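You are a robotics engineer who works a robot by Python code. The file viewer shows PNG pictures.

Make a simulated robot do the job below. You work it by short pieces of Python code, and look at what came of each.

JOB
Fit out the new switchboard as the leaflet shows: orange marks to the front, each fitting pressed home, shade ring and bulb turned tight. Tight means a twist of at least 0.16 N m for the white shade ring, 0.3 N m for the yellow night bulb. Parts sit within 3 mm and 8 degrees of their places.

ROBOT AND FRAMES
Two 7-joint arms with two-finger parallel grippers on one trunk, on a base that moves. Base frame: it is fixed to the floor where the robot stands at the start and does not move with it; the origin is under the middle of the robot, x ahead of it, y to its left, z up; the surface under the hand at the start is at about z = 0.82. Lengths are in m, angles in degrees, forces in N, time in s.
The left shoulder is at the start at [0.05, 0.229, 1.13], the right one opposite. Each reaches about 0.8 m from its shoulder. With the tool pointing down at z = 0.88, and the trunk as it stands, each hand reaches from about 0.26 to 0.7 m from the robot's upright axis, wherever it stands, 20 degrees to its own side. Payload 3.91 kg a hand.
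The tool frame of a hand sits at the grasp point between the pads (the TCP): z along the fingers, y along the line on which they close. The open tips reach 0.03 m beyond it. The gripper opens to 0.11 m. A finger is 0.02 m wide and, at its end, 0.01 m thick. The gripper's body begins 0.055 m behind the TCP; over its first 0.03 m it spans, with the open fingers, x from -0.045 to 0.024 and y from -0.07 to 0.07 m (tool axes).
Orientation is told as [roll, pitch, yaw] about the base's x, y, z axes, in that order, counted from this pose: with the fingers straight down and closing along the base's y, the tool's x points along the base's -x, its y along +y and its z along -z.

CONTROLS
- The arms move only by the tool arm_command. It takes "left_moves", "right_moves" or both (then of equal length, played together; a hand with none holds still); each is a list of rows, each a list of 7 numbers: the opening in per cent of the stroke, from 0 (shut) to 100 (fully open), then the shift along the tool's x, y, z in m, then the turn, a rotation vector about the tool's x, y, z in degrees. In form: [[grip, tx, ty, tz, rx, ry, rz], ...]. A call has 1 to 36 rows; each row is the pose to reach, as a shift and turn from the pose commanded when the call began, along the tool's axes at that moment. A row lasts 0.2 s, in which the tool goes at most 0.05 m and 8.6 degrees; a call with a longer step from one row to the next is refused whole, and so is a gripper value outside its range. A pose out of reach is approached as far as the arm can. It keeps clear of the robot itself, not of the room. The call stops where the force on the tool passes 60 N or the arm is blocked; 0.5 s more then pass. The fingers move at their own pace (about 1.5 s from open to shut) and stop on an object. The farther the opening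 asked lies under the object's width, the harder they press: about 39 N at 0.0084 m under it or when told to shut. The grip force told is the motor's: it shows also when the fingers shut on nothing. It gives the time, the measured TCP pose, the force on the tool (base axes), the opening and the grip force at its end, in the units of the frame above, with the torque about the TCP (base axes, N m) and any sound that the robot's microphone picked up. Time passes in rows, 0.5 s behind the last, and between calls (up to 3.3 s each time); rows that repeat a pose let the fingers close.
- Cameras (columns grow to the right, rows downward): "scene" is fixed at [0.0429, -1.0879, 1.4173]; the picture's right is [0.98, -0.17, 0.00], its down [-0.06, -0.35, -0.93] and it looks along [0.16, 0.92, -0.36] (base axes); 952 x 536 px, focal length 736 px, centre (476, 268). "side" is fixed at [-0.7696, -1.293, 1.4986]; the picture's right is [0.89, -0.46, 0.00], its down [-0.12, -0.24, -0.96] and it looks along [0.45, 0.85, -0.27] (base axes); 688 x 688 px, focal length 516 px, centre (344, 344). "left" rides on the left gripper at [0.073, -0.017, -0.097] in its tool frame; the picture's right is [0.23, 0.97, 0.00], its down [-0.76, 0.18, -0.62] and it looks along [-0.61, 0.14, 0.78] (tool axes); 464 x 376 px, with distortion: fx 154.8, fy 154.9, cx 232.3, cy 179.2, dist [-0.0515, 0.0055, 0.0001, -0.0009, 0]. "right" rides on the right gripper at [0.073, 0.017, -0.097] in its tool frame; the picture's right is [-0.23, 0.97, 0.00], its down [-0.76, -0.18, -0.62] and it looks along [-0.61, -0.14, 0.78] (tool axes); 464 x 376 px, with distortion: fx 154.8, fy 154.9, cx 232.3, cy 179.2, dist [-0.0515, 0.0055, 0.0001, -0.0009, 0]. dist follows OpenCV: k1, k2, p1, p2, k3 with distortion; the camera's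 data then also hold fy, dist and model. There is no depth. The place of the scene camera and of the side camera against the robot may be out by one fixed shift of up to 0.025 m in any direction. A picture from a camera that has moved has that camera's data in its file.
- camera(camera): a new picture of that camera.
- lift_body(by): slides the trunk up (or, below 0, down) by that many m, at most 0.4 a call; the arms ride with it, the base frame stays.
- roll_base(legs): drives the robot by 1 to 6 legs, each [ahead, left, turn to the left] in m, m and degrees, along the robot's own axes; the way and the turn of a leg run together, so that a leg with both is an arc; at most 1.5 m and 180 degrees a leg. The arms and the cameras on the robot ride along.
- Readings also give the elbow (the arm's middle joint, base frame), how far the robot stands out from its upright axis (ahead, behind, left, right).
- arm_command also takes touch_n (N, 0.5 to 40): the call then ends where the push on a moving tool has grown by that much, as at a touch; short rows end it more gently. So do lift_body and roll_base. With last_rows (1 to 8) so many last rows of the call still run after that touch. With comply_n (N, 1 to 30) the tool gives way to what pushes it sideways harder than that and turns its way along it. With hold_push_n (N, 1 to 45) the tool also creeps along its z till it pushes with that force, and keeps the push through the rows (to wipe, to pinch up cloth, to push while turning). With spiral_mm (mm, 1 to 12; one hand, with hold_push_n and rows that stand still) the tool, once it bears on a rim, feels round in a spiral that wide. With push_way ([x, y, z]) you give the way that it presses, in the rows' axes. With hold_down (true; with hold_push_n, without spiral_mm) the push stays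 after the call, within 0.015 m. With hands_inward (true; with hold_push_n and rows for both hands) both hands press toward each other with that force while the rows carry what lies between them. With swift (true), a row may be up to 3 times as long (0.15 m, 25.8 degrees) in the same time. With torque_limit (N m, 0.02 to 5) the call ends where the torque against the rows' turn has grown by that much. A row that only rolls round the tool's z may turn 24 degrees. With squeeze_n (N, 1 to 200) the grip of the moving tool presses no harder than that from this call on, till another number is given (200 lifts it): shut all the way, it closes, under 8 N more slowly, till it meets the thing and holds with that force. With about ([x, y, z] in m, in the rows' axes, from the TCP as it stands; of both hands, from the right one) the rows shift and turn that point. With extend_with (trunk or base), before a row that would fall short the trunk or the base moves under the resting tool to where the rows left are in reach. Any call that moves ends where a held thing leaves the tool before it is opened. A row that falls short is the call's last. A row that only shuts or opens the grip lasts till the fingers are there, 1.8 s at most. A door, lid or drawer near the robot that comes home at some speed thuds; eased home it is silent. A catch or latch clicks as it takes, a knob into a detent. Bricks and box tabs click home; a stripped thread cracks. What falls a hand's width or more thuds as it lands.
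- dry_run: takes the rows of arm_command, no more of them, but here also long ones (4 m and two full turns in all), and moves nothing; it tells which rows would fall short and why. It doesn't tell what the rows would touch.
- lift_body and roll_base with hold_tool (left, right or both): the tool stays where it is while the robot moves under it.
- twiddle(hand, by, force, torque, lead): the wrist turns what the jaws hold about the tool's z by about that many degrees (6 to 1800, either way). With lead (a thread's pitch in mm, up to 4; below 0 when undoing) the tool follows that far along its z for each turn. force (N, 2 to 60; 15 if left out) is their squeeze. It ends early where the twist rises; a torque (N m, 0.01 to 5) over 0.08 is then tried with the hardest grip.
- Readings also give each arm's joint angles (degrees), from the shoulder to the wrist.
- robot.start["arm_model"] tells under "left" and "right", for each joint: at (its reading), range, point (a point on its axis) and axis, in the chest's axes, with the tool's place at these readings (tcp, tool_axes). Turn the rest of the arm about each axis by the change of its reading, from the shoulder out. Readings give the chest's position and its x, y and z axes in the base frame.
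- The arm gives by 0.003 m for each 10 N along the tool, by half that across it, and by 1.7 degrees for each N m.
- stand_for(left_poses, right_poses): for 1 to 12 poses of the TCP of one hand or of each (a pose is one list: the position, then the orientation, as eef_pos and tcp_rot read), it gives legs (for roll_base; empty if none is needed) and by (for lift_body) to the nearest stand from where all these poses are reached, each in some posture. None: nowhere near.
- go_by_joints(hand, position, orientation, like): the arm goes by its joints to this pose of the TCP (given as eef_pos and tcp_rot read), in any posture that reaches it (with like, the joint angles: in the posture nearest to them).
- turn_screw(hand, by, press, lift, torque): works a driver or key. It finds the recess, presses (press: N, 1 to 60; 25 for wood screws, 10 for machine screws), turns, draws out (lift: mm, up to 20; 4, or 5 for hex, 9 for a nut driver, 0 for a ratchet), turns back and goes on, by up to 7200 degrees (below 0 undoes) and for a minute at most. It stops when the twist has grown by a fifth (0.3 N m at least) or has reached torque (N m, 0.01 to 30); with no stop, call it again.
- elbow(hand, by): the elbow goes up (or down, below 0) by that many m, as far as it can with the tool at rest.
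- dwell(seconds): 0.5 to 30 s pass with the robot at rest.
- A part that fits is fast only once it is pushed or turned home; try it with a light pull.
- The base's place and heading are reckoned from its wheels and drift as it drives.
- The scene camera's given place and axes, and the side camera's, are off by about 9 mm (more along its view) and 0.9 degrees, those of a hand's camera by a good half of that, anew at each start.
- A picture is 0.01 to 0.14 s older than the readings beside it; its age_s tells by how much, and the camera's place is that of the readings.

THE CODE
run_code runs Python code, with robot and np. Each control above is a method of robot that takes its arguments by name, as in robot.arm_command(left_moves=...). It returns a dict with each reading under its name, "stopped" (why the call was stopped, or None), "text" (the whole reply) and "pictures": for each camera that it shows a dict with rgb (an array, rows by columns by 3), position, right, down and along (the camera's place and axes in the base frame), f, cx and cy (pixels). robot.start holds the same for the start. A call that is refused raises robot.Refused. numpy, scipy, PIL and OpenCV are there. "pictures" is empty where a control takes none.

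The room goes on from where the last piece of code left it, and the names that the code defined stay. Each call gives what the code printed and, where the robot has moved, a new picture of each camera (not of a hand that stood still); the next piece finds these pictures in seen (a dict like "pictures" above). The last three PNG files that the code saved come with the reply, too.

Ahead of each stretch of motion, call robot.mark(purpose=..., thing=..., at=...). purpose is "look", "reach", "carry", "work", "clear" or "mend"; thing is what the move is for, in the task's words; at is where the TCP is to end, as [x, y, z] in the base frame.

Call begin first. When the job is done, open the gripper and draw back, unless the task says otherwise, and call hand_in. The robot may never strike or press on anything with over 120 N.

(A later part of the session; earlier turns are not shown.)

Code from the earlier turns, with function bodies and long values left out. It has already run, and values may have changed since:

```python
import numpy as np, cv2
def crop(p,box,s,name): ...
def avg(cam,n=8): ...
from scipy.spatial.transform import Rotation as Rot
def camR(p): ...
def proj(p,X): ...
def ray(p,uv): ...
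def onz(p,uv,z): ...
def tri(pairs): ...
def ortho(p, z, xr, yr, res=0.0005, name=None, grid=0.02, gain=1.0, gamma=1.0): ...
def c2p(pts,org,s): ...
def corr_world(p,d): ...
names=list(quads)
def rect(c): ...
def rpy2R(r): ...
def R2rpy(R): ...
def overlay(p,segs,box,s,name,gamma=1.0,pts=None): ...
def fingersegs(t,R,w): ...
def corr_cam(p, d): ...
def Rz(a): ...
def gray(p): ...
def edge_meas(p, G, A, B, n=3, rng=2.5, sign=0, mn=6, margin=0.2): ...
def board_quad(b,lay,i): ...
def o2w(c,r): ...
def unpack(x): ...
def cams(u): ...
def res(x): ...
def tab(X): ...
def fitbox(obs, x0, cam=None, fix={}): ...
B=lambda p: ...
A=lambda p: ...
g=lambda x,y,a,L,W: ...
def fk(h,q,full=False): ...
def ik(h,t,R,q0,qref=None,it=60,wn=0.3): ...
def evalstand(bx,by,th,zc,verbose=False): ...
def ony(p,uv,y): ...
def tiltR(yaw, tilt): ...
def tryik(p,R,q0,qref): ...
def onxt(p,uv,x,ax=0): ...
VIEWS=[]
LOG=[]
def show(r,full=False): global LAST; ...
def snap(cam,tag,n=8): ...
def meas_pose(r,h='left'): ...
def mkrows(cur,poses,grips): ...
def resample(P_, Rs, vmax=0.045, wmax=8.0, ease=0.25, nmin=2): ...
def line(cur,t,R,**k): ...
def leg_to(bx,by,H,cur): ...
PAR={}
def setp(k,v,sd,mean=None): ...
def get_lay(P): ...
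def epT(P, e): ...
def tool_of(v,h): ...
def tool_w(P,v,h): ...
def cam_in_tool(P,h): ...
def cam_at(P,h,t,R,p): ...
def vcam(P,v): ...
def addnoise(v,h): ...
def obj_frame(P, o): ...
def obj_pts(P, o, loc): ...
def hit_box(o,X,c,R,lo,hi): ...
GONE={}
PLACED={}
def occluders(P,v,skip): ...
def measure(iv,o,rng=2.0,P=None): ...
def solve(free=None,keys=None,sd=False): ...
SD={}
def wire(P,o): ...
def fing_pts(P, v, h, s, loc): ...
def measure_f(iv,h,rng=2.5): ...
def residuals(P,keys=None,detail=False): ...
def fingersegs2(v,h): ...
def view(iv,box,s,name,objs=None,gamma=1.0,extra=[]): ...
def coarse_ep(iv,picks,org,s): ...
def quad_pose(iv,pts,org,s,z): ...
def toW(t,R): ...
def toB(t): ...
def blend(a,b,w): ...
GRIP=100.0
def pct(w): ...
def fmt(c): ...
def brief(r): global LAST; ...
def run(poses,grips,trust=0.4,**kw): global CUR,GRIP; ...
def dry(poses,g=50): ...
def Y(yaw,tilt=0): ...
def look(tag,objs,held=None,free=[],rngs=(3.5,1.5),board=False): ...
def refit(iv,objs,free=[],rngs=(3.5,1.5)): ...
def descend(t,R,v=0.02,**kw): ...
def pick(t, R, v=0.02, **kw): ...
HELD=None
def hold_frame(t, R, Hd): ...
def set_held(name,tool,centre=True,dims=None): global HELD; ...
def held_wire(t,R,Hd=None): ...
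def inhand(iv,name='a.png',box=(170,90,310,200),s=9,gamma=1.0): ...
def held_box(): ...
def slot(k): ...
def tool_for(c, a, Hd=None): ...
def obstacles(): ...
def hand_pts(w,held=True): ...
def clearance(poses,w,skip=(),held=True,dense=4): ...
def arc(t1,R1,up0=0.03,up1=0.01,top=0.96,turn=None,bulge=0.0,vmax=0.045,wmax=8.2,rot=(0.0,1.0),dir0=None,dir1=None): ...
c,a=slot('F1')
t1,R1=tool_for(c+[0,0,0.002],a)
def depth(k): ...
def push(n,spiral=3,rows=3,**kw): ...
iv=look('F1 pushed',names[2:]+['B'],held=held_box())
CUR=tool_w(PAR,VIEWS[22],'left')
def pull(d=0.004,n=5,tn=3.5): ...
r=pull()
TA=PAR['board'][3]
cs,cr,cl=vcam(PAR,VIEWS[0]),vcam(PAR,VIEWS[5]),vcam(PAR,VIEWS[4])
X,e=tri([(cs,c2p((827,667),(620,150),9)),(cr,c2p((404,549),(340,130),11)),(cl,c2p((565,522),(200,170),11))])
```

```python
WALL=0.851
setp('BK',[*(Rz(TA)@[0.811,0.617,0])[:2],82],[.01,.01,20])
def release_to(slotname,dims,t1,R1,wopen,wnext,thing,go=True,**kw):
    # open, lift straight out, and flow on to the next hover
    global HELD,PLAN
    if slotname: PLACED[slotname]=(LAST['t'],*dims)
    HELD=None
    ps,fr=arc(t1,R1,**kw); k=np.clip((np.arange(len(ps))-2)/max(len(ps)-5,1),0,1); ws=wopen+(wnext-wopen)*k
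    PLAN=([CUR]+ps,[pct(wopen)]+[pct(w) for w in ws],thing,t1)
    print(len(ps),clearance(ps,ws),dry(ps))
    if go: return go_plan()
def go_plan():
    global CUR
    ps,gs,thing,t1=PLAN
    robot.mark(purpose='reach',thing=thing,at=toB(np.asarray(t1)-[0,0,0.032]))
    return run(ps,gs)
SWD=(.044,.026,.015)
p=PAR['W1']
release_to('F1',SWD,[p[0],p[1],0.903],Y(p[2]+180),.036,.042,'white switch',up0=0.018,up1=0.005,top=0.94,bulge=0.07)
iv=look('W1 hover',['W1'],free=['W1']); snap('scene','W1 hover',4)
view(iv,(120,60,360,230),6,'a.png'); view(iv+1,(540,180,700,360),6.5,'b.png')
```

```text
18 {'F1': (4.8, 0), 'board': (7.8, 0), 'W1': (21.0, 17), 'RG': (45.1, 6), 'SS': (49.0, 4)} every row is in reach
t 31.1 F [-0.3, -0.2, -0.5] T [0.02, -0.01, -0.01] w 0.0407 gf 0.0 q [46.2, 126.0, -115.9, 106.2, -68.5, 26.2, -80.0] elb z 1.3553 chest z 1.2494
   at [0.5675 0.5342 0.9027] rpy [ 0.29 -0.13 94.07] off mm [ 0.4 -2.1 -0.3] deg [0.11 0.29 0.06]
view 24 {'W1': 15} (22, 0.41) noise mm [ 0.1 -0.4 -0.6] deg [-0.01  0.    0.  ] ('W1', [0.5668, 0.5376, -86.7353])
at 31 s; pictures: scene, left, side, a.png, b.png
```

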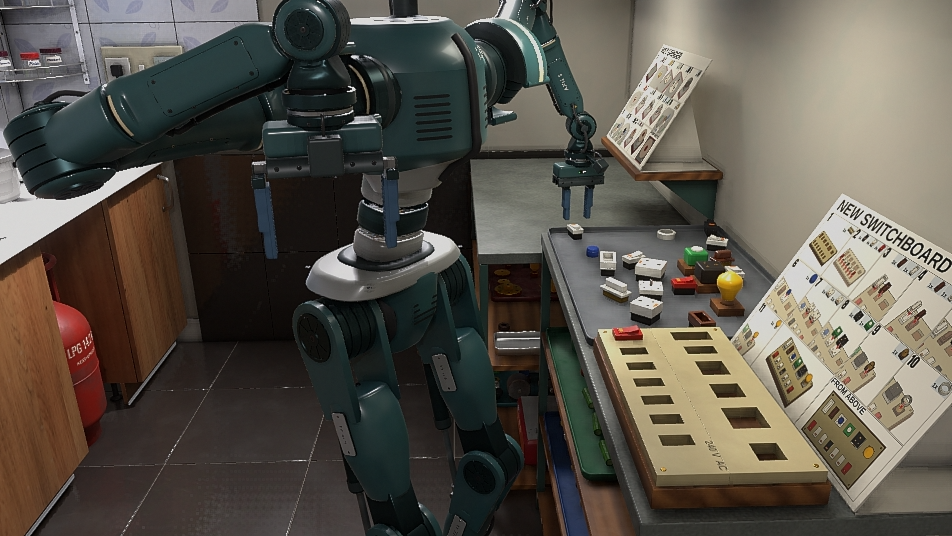

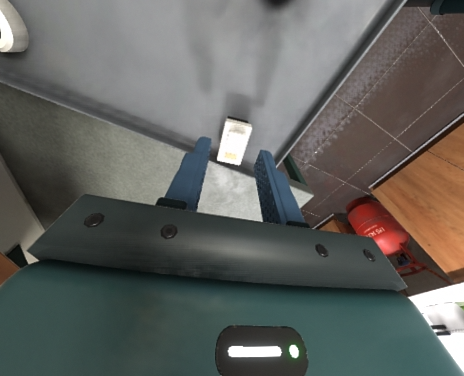

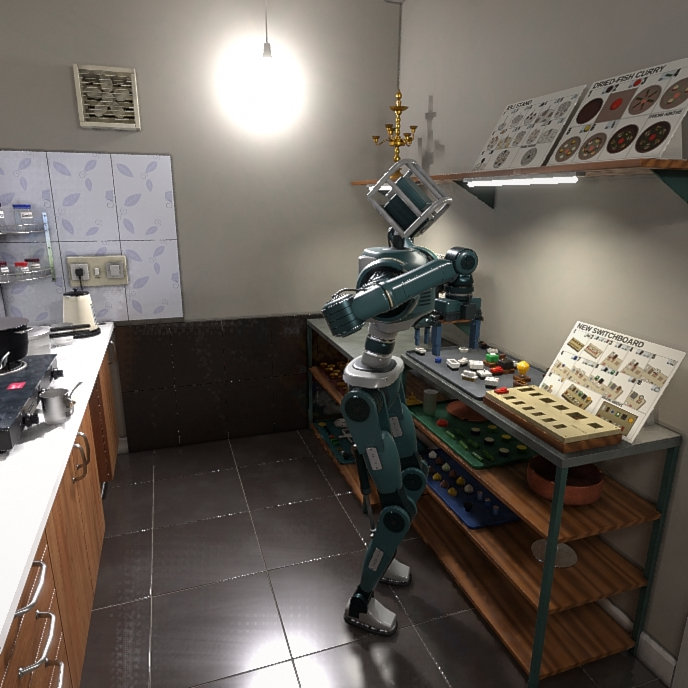

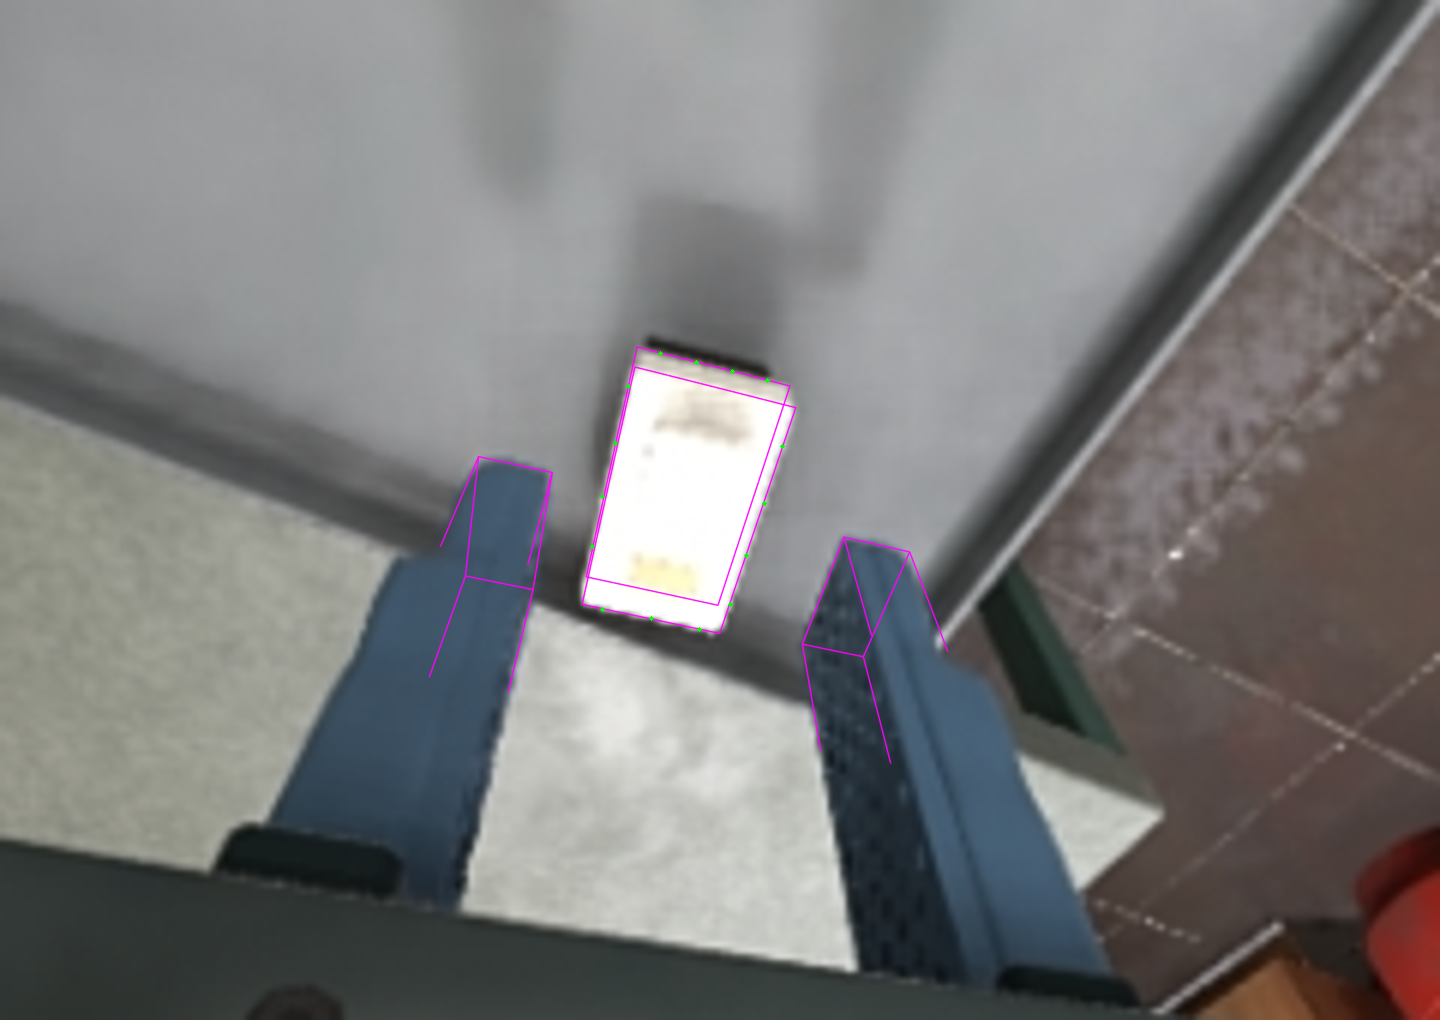

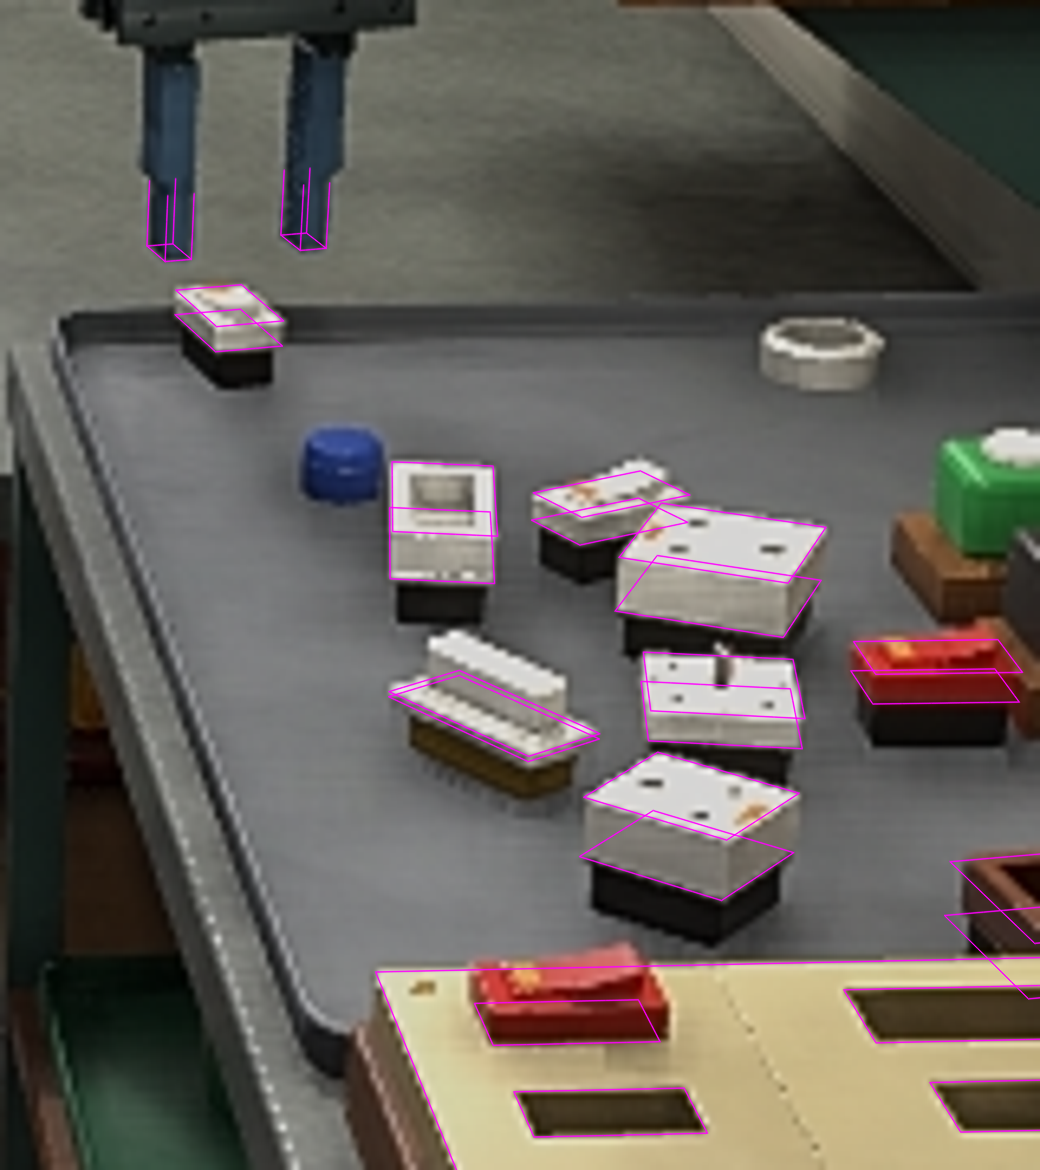

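```python
def grab(name,phi,zt_off,iv,dx=0.0,land=[],v=0.02,show_=True):
    global CUR
    CUR=tool_w(PAR,VIEWS[iv],'left'); p=PAR[name]; R=Y(p[2]+phi)
    t=np.array([p[0],p[1],PAR['zt'][0]+zt_off+0.03])+R[:,0]*dx
    pick(t,R,v); GONE[name]=LAST['t']-0.01
    snap('left',name+' gripped'); j=len(VIEWS)-1; addnoise(VIEWS[j],'left'); tg=CUR
    if land: refit(j,land); tg=blend(CUR,tool_w(PAR,VIEWS[j],'left'),0.5)
    set_held(name,tg); VIEWS[j]['held']=held_box()
    return j
def fit_held(iv,apply=True,rng=1.8,zfree=False):
    # the two end edges of the held cap, in the hand camera: shift along the tool's x
    v=VIEWS[iv]; q=cam_at(PAR,'left',np.zeros(3),np.eye(3),v['p']); L,W,z0,z1=HELD['dims']; src=v['p']['f32']
    red=HELD['name'] in('RA','RB','BB','BC'); G=(src[...,0]-src[...,1]) if red else src.mean(2); out=[]
    ax=0 if abs(HELD['R'][0,0])>0.7 else 1; sg=np.sign(HELD['R'][0,ax]); hl=(L,W)[ax]/2; hw=(W,L)[ax]/2
    for end,z,lab in((1,z0,'near-low'),(-1,z1,'far-top')):
        def pt(s_,dx=0):
            l=np.zeros(3); l[ax]=end*sg*hl; l[1-ax]=s_*hw*0.8; l[2]=z; return HELD['p']+HELD['R']@l+[dx,0,0]
        A_,B_=pt(-1),pt(1); e=proj(q,B_)-proj(q,A_); dn=(proj(q,pt(0,1e-3))-proj(q,pt(0))); so=np.sign(end*dn@[e[1],-e[0]])
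        m=edge_meas(q,G,A_,B_,n=4,rng=rng,sign=so*(1 if HELD['name']=='BK' else -1),mn=4)
        d=[((uv-proj(q,A_+(B_-A_)*f))@nr)/(dn@nr) for f,uv,nr,s_ in m]; print('  ',lab,np.round(d,2),end=''); out.append(np.median(d) if d else np.nan)
    dx=np.nanmean(out) if not np.all(np.isnan(out)) else 0; print(' -> dx mm',round(dx,2))
    if apply: HELD['p']=HELD['p']+[dx/1000,0,0]
def carry_to(k,thing,zoff=0.008,go=True,a=None,**kw):
    global PLAN
    c,a0=slot(k); t1,R1=tool_for(c+[0,0,zoff],a0 if a is None else a0+a); ps,fr=arc(t1,R1,**kw)
    print(len(ps),clearance(ps,LAST['left_gripper_width']),dry(ps,0)); PLAN=(ps,k,thing,t1,zoff)
    if go: return carry_go()
def carry_go():
    ps,k,thing,t1,zoff=PLAN
    robot.mark(purpose='carry',thing=thing,at=toB(t1-[0,0,zoff+0.014])); run(ps,0)
    return look(k+' hover',[n for n in names if n not in PLACED],held=held_box())
j=grab('W1',180,0.017,24); fit_held(j); inhand(j)
carry_to('F2','white switch',go=False,up0=0.035,up1=0.012,top=0.955,bulge=0.07)
```

```text
t 32.9 F [-0.7, -0.1, 0.3] T [-0.01, -0.01, 0.02] w 0.0247 gf 39.1 q [49.8, 121.3, -122.1, 101.8, -67.3, 22.5, -82.5] elb z 1.334 chest z 1.2494 left_mean force: [-0.17, -0.25, 0.12]
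   at [0.5685 0.5402 0.8720] rpy [-0.14  0.1  93.09] off mm [ 1.7  2.6 -0.1] deg [-0.09 -0.15 -0.17]
held W1 [ 0.4  0.  47. ]
   near-low [-0.59 -0.59 -1.09 -0.68]   far-top [] -> dx mm -0.64
20 {'board': (8.0, 19), 'F1': (14.2, 17), 'RG': (43.4, 9), 'WB': (47.2, 6), 'SS': (48.9, 13)} every row is in reach
at 33 s; pictures: scene, left, side, a.png
```

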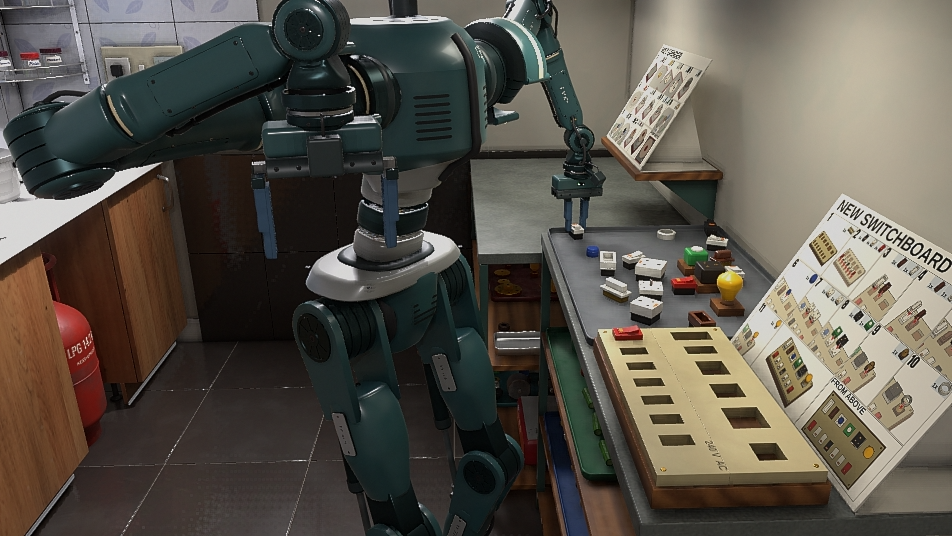

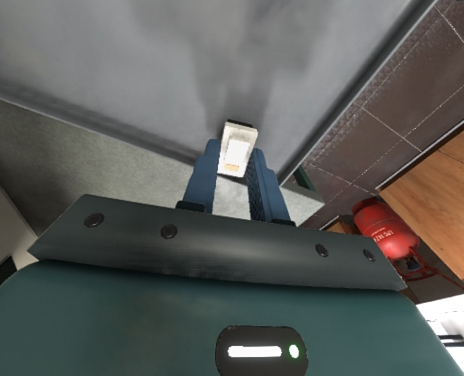

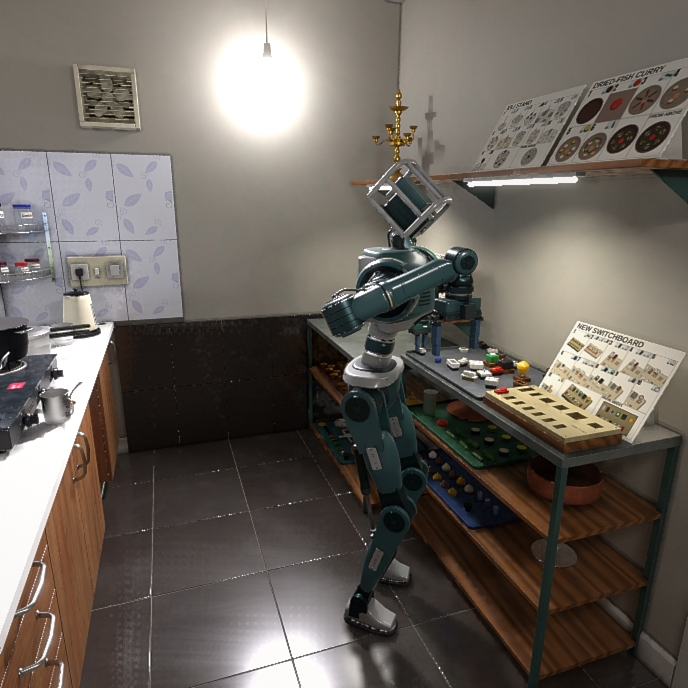

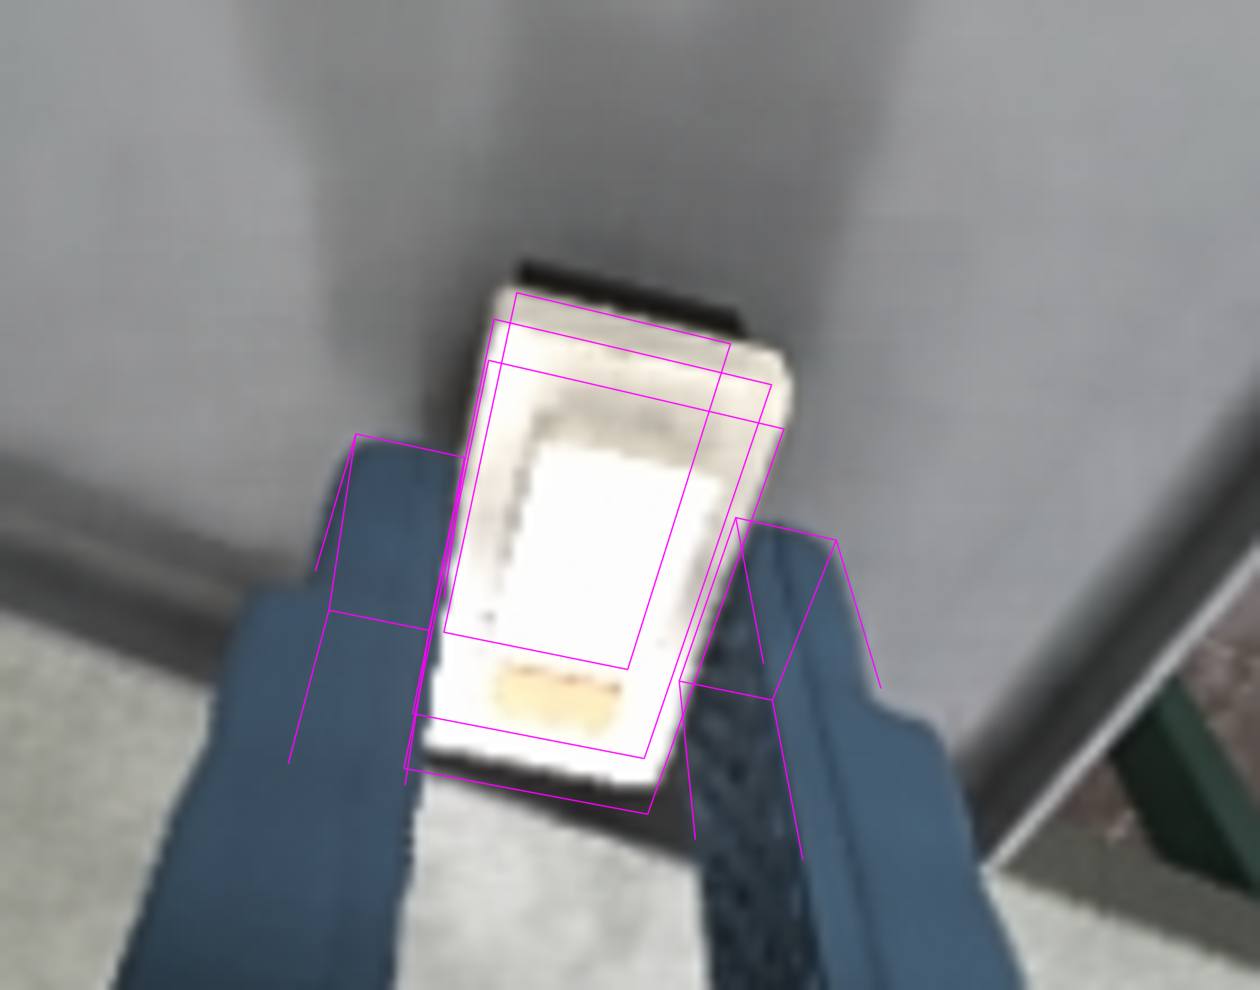

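```python
HELD['p'][0]=0.003; fit_held(j); inhand(j,'a.png')
CUR=toW(*meas_pose(LAST))
carry_to('F2','white switch',go=False,up0=0.035,up1=0.012,top=0.955,bulge=0.07)
ps,k,thing,t1,zoff=PLAN
robot.mark(purpose='carry',thing=thing,at=toB(t1-[0,0,zoff+0.014])); r=run(ps,0)
print(r['pictures']['left']['position'],r['pictures']['left']['age_s'])
for i in range(3):
    q=robot.camera(camera='left'); print({k:v for k,v in q.items() if k!='pictures'},q['pictures']['left']['position'],q['pictures']['left']['age_s'])
iv=look('F2 hover',[n for n in names if n not in PLACED],held=held_box()); print(fmt(tool_w(PAR,VIEWS[iv],'left')),fmt(ps[-1]))
```

```text
near-low [-0.06 -0.08 -0.14 -0.06]   far-top [0.   0.03 0.06 0.03] -> dx mm -0.02
20 {'board': (8.0, 19), 'F1': (14.2, 17), 'RG': (43.4, 9), 'WB': (47.1, 6), 'BS': (48.8, 8)} every row is in reach
t 37.3 F [-0.2, -0.8, -0.9] T [-0.01, -0.01, -0.01] w 0.0247 gf 39.1 q [53.5, 23.6, -71.2, 101.6, -122.3, 98.0, 107.9] elb z 1.0798 chest z 1.2495
   at [0.4561 -0.1175 0.9233] rpy [  0.22   0.   172.  ] off mm [-2.5 -0.7  1.5] deg [-0.21  0.04  0.12]
Traceback (most recent call last):
  File "code29", line 7, in <module>
    print(r['pictures']['left']['position'],r['pictures']['left']['age_s'])
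          ~~~~~~~~~~~~~^^^^^^^^
KeyError: 'left'
at 37 s; pictures: scene, left, side, a.png
```

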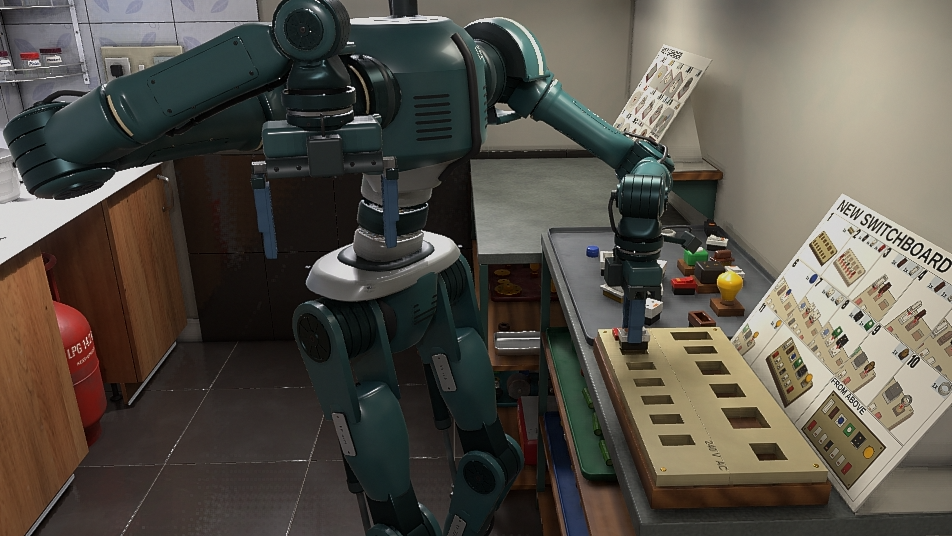

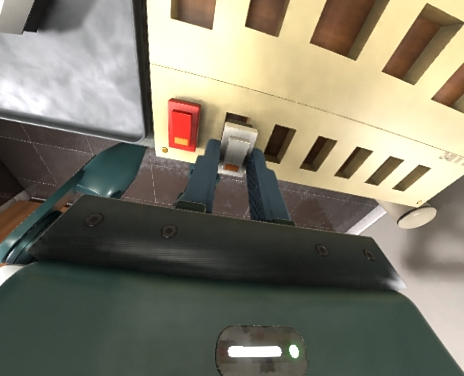

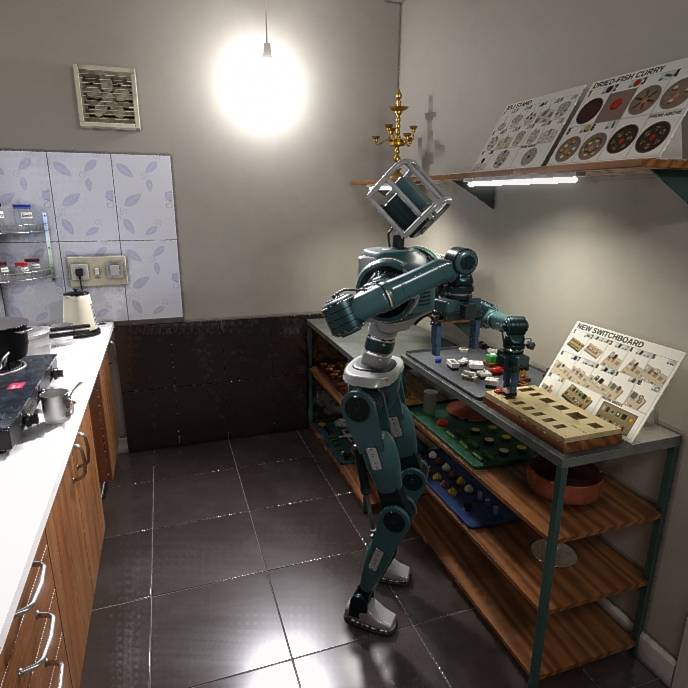

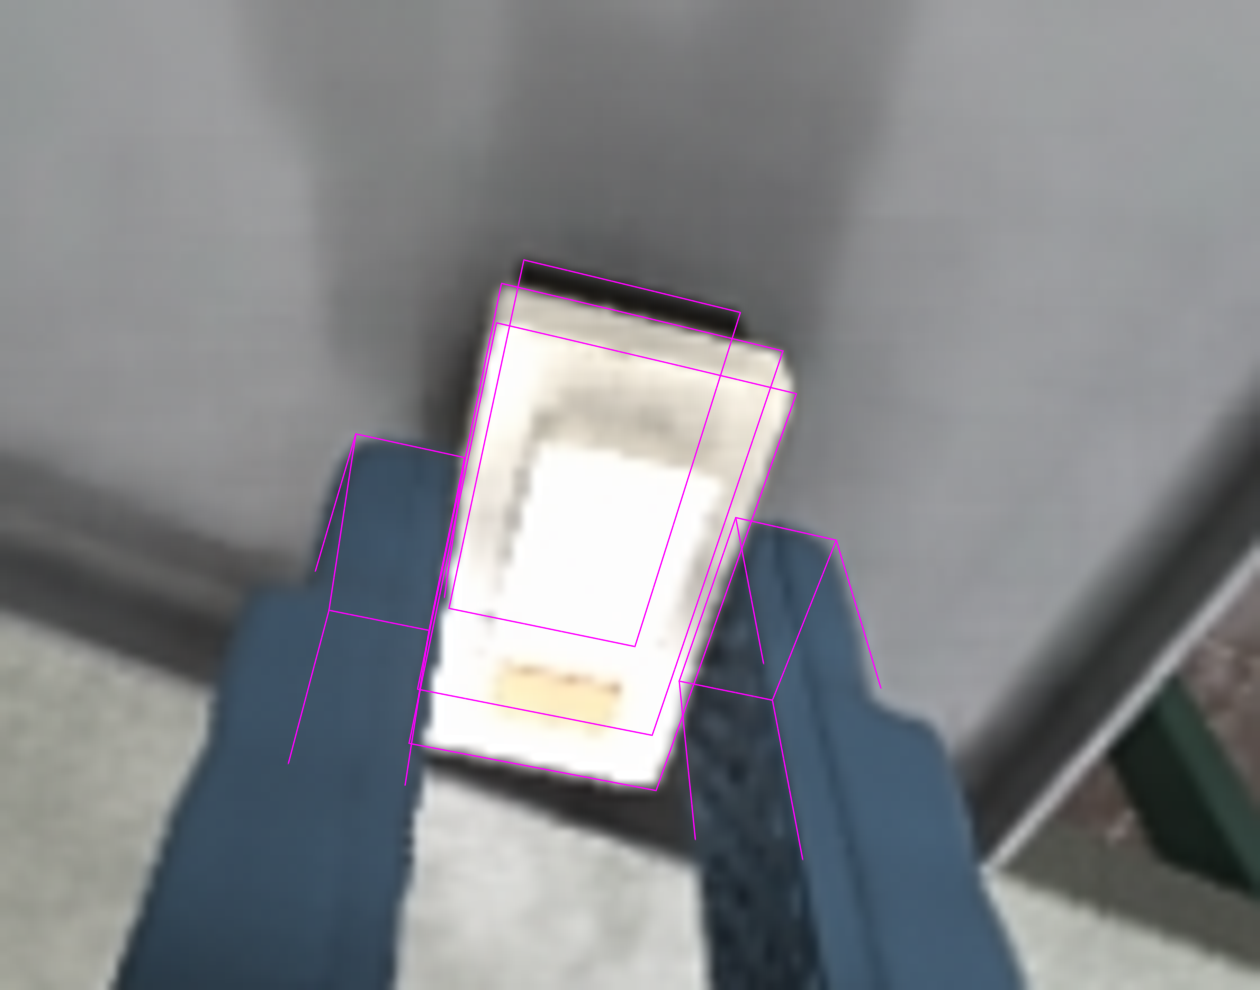

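```python
print(seen['left']['position'])
for i in range(2):
    q=robot.camera(camera='left'); print({k:v for k,v in q.items() if k!='pictures'},q['pictures']['left']['position'],q['pictures']['left']['age_s'])
print(fmt(toW(*meas_pose(LAST))))
iv=look('F2 hover',[n for n in names if n not in PLACED],held=held_box()); print(fmt(tool_w(PAR,VIEWS[iv],'left')),fmt(ps[-1]))
for r_ in LOG[4:]:
    t,R=fk('left',r_['left_joint angles']); Rc=np.array(r_['chest axes']); 
    tt=np.array(r_['chest position'])+Rc.T@t if False else np.array(r_['chest position'])+Rz(r_['robot x, y, heading'][2])@t
    print(r_['t'],r_['chest position'],r_['robot x, y, heading'],np.round((tt-r_['left_eef_pos'])*1000,1))
```

```text
[ 0.5332 -0.1054  1.0209]
{'stopped': None, 'text': 'taken', 'taken': ''} [ 0.5332 -0.1054  1.0209] 0.042
{'stopped': None, 'text': 'taken', 'taken': ''} [ 0.5332 -0.1054  1.0209] 0.042
[0.4561 -0.1175 0.9233] rpy [  0.22   0.   172.  ]
view 27 {'B': 10, 'F2': 4, 'F3': 10, 'F4': 13, 'F5': 12, 'F6': 12, 'F7': 12, 'R1': 5, 'R2': 6, 'R3': 9, 'R4': 9, 'R5': 5} (107, 0.22) noise mm [ 0.  -0.6 -0.1] deg [ 0.01 -0.02 -0.04]
[0.4561 -0.1181 0.9232] rpy [2.0000e-01 2.0000e-02 1.7196e+02] [0.4586 -0.1168 0.9218] rpy [-0.0000e+00  2.0000e-02  1.7189e+02]
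13.5 [0.1302, 0.1335, 1.2501] [0.1296, 0.1347, -45.1] [-1.4  3.5 -0.1]
15.1 [0.1304, 0.1334, 1.25] [0.1296, 0.1347, -45.1] [ 0.7  4.  -2.1]
17.1 [0.1302, 0.1335, 1.25] [0.1296, 0.1347, -45.1] [-1.3  4.   0.7]
20.7 [0.1295, 0.1347, 1.2509] [0.1296, 0.1347, -45.1] [-0.1  3.   1.7]
21.3 [0.1294, 0.1346, 1.2509] [0.1296, 0.1347, -45.1] [0.5 2.5 1.1]
24.8 [0.1291, 0.134, 1.2489] [0.1296, 0.1346, -45.1] [ 0.1  0.9 -0.2]
25.4 [0.1293, 0.1341, 1.2492] [0.1296, 0.1347, -45.1] [ 0.1  0.7 -0. ]
26.5 [0.1293, 0.1341, 1.2492] [0.1296, 0.1347, -45.1] [ 0.2  1.  -0. ]
31.1 [0.1301, 0.1338, 1.2494] [0.1296, 0.1347, -45.1] [-2.6  2.2 -0. ]
32.9 [0.1298, 0.134, 1.2494] [0.1296, 0.1347, -45.1] [-2.3  3.4  0.4]
37.3 [0.1298, 0.134, 1.2495] [0.1296, 0.1347, -45.1] [2.1 1.2 0.4]
at 37 s; pictures: none, as the robot has not moved
```

```python
CUR=(tool_w(PAR,VIEWS[iv],'left')[0],blend(ps[-1],tool_w(PAR,VIEWS[iv],'left'),0.5)[1])
def run(poses,grips,trust=0.4,**kw):
    global CUR,GRIP,ACT
    if np.isscalar(grips): grips=[grips]*len(poses)
    rows=mkrows(CUR,poses,grips); assert len(rows)<=36,len(rows)
    r=robot.arm_command(left_moves=rows,**kw); brief(r); GRIP=float(grips[-1])
    m=toW(*meas_pose(r)); ACT=m; e=m[0]-poses[-1][0]; dr=np.degrees(Rot.from_matrix(m[1]@poses[-1][1].T).as_rotvec())
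    odd=r['stopped'] or 'hold_push_n' in kw or 'comply_n' in kw or np.linalg.norm(e)>0.005
    reset=(r['stopped'] and 'is now the measured' in r['text']) or np.linalg.norm(dr)>1.0
    CUR=(m[0] if odd else blend(poses[-1],m,trust)[0], m[1] if reset else blend(poses[-1],m,0.15)[1])
    print('   at',fmt(m),'off mm',np.round(e*1000,1),'deg',np.round(dr,2))
    return r
def part_err(k,tool,a=0):
    c,a0=slot(k); p,Rp=hold_frame(*tool,HELD); d=Rz(a0).T@(p-c); rv=np.degrees(Rot.from_matrix(Rz(a0+a).T@Rp).as_rotvec())
    print('   part vs',k,'mm',np.round(d*1000,2),'deg',np.round(rv,2)); return d,rv
def blook(tag): 
    global ACT,CUR
    iv=look(tag,[n for n in names if n not in PLACED],held=held_box() if HELD else None); ACT=tool_w(PAR,VIEWS[iv],'left'); CUR=(ACT[0],CUR[1]); return iv
def centre(k,gap=0.002,a=0,off=(0,0,0)):
    c,a0=slot(k); c=c+Rz(a0)@np.array(off,float); p,Rp=hold_frame(*ACT,HELD); dR=Rz(a0+a)@Rp.T
    if np.degrees(Rot.from_matrix(dR).magnitude())<0.4: dR=np.eye(3)
    t1=c+[0,0,gap]-dR@ACT[1]@HELD['p']; tgt=(CUR[0]+t1-ACT[0],dR@CUR[1])
    mid=blend(CUR,tgt,0.9); mid[0][2]=CUR[0][2]+0.55*(tgt[0][2]-CUR[0][2])
    return run([mid,tgt],0,trust=0.1)
ACT=tool_w(PAR,VIEWS[iv],'left'); part_err('F2',ACT)
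centre('F2'); iv=blook('F2 low'); d,rv=part_err('F2',ACT)
def press(k,thing,n=20,rows=9,shift=None,deep=0.016,**kw):
    robot.mark(purpose='work',thing=thing,at=toB(CUR[0]-[0,0,deep]))
    p=(CUR[0]+(0 if shift is None else shift),CUR[1])
    return run([p]*rows,GRIP,hold_push_n=n,**kw)
if np.abs(d[:2]).max()<0.0005:
    r=press('F2','white switch'); iv=blook('F2 in'); part_err('F2',ACT); inhand(iv)
```

```text
part vs F2 mm [-2.24 -1.77  9.42] deg [-0.2  -0.01  0.07]
t 38.2 F [0.2, -0.8, -0.9] T [-0.04, -0.01, -0.01] w 0.0247 gf 39.6 q [52.9, 24.1, -71.5, 101.0, -122.7, 97.0, 107.1] elb z 1.0794 chest z 1.2495
   at [0.4601 -0.1170 0.9162] rpy [1.5000e-01 3.0000e-02 1.7197e+02] off mm [ 1.5 -0.3  0.4] deg [-0.05 -0.    0.05]
view 28 {'B': 9, 'F3': 9, 'F4': 13, 'F5': 12, 'F6': 12, 'F7': 12, 'R1': 6, 'R2': 7, 'R3': 10, 'R4': 9, 'R5': 4} (103, 0.21) noise mm [-0.4  0.2 -0.1] deg [-0.06  0.04 -0.06]
   part vs F2 mm [1.04 0.04 2.32] deg [-0.21  0.02  0.03]
at 38 s; pictures: scene, left, side
```

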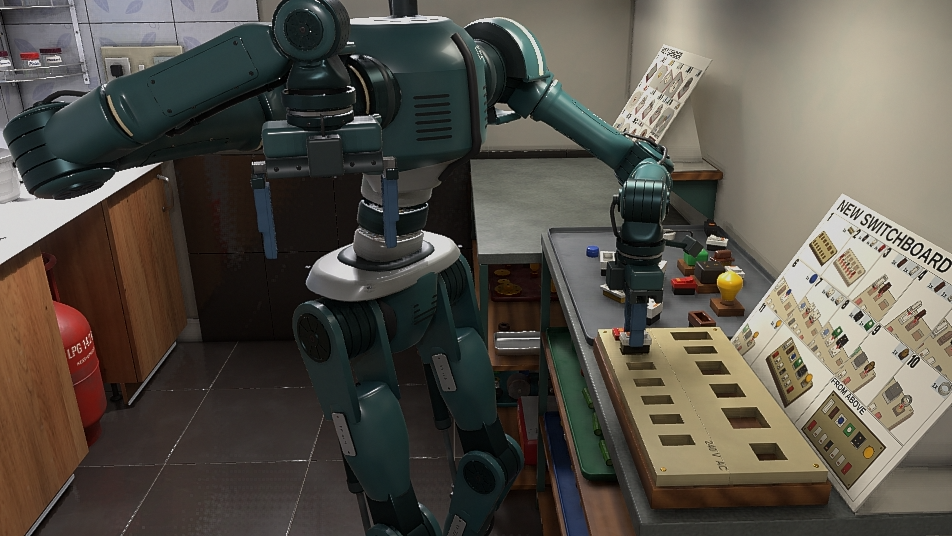

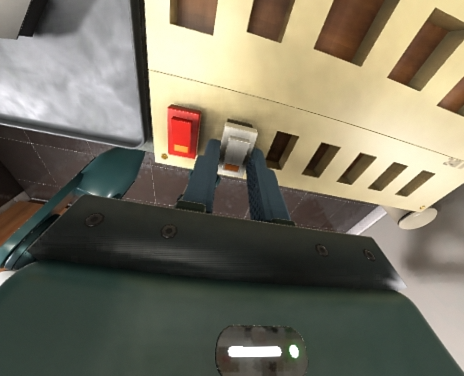

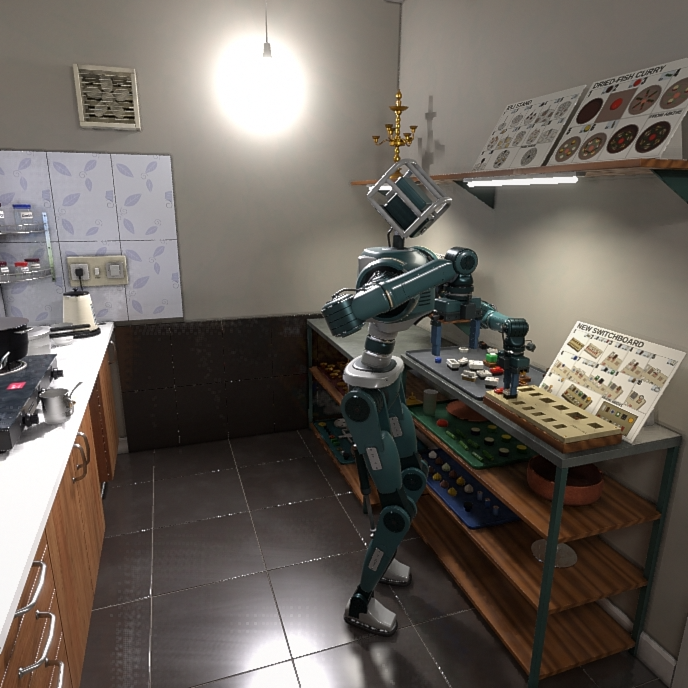

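```python
sh=-Rz(TA)@[d[0],d[1],0]
r=press('F2','white switch',shift=sh); iv=blook('F2 in'); part_err('F2',ACT); inhand(iv)
```

```text
t 40.1 F [0.2, 2.6, 20.6] T [0.28, 0.06, 0.01] w 0.0247 gf 38.7 q [51.7, 23.6, -72.5, 99.2, -124.3, 95.2, 106.4] elb z 1.0722 chest z 1.2493 left_mean force: [-0.04, 1.52, 12.74] heard: snap
   at [0.4595 -0.1168 0.9008] rpy [  0.     0.22 171.92] off mm [  0.9  -0.2 -15.4] deg [ 0.08 -0.21 -0.01]
view 29 {'B': 9, 'F3': 10, 'F4': 14, 'F5': 13, 'F6': 12, 'F7': 12, 'R1': 5, 'R2': 6, 'R3': 9, 'R4': 7} (97, 0.21) noise mm [-1.1 -0.1 -0.6] deg [-0.04  0.04 -0.01]
   part vs F2 mm [  0.03  -0.13 -13.63] deg [-0.04 -0.16  0.02]
at 40 s; pictures: scene, left, side, a.png
```

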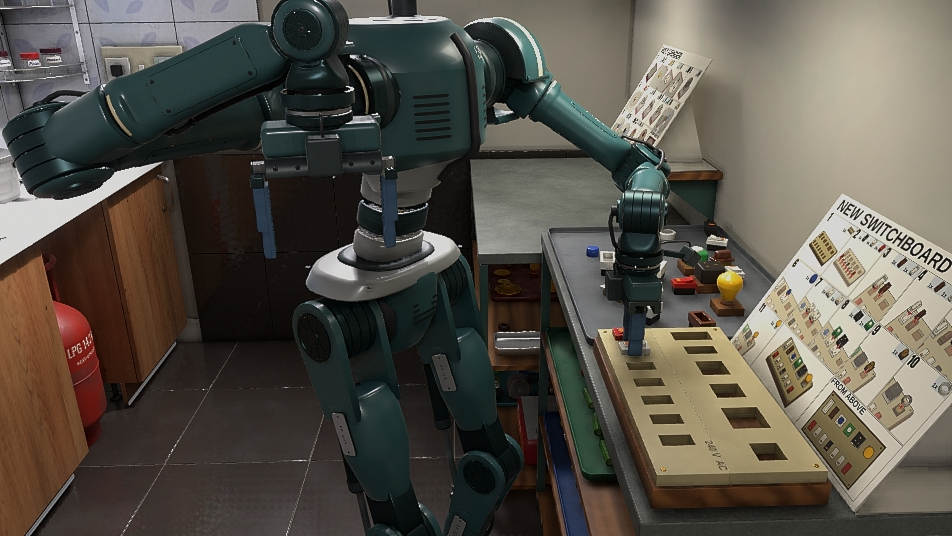

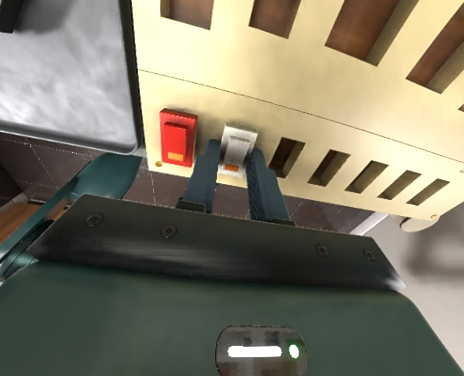

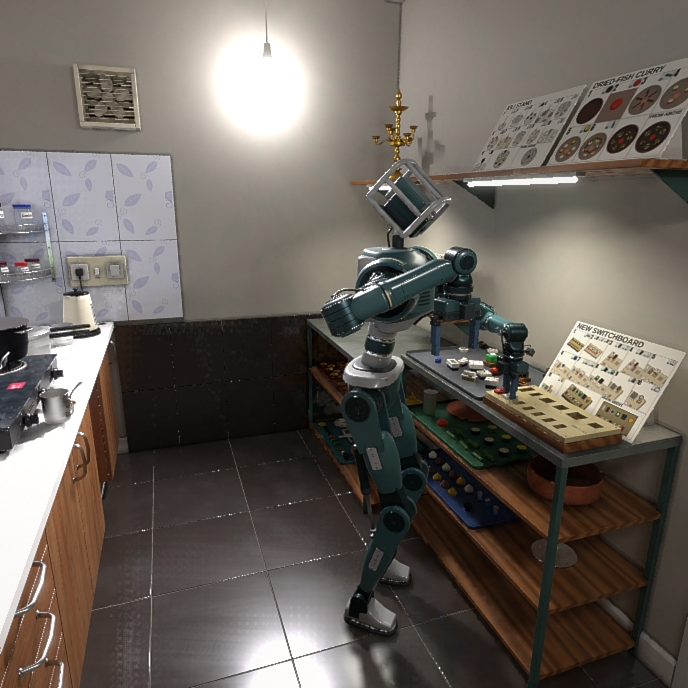

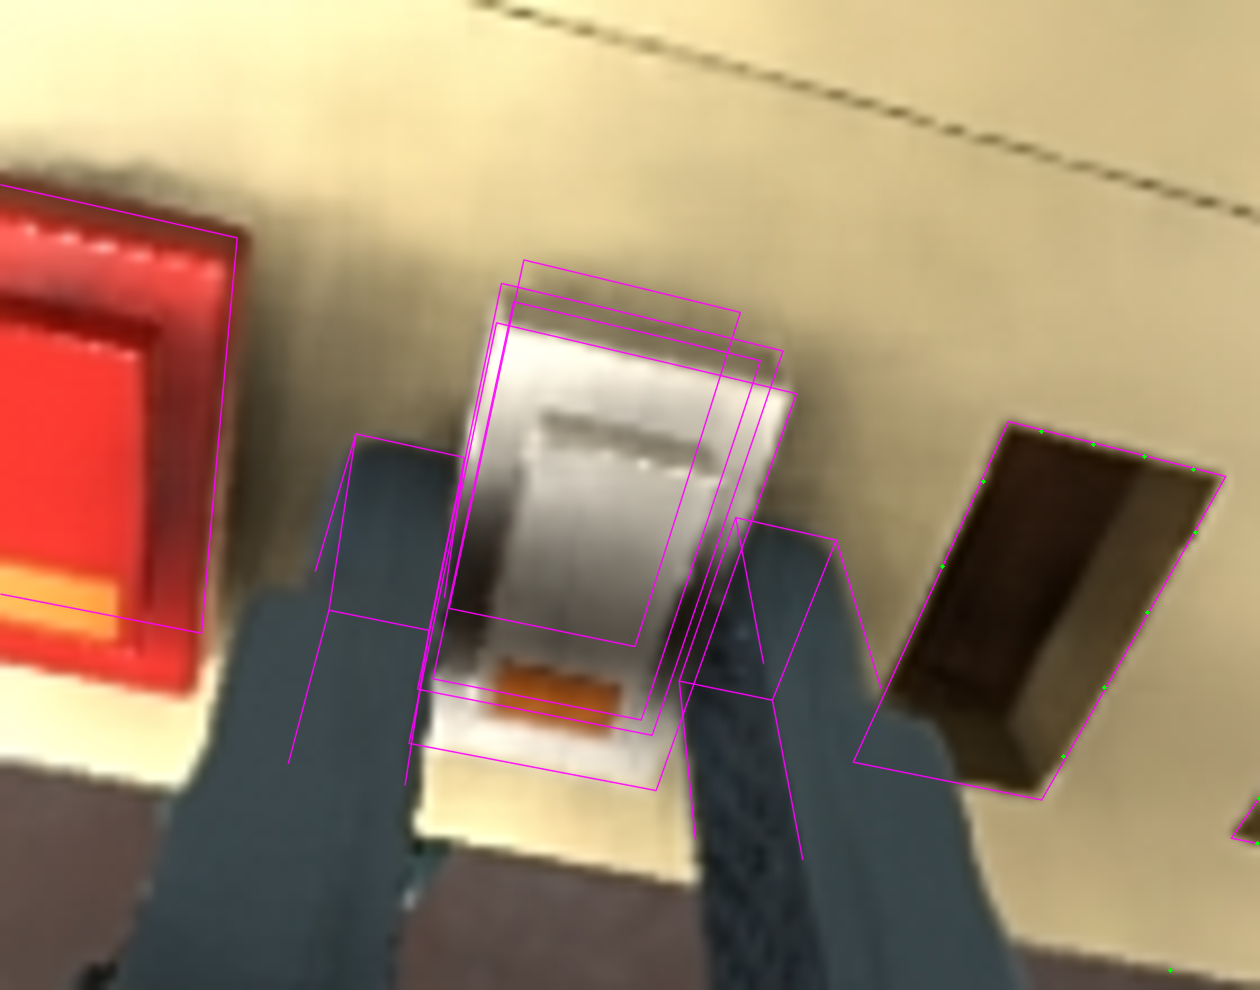

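```python
p=(CUR[0]+[0,0,0.0016],CUR[1]); r=run([p]*3,0,trust=0.0); print(r['text'])
```

```text
t 40.8 F [0.5, 3.2, 16.5] T [0.18, 0.03, 0.07] w 0.0247 gf 38.5 q [51.8, 23.6, -72.5, 99.2, -124.2, 95.3, 106.4] elb z 1.0722 chest z 1.2493 left_mean force: [0.47, 3.21, 15.85]
   at [0.4595 -0.1169 0.9008] rpy [-2.0000e-02  2.2000e-01  1.7192e+02] off mm [ 1. -0. -1.] deg [ 0.09 -0.19 -0.01]
t: 40.8
left_eef_pos: [0.461, -0.1119, 0.9001]
left_tcp_rot: [0.0, 0.2, 172.5]
left_force: [0.5, 3.2, 16.5]
left_mean force: [0.47, 3.21, 15.85]
left_ft_torque: [0.18, 0.03, 0.07]
left_gripper_width: 0.0247
left_grip_force: 38.5
left_joint angles: [51.8, 23.6, -72.5, 99.2, -124.2, 95.3, 106.4]
left_elbow: [0.5686, 0.1674, 1.0722]
right_eef_pos: [0.0338, -0.3379, 1.1732]
right_tcp_rot: [0.1, 0.1, -85.2]
right_force: [0.1, 0.4, -0.6]
right_mean force: [0.22, 0.03, -0.14]
right_ft_torque: [-0.01, 0.01, 0.01]
right_gripper_width: 0.1102
right_grip_force: 0.0
right_joint angles: [113.3, 97.4, -86.3, 128.5, -74.7, 112.5, -106.0]
right_elbow: [-0.2317, -0.2649, 1.2448]
left joints allow a turn about the tool's z of: [290.0, -90.0]
trunk travel left (down, up): [-0.47, 0.033]
robot x, y, heading: [0.1296, 0.1347, -45.1]
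stands out: [0.478, 0.295, 0.399, 0.6]
chest position: [0.1287, 0.134, 1.2493]
chest axes: [[0.7022, -0.7119, 0.0013], [0.7119, 0.7022, -0.0001], [-0.0009, 0.001, 1.0]]
stops so far: 1
at 41 s; pictures: scene, side
```

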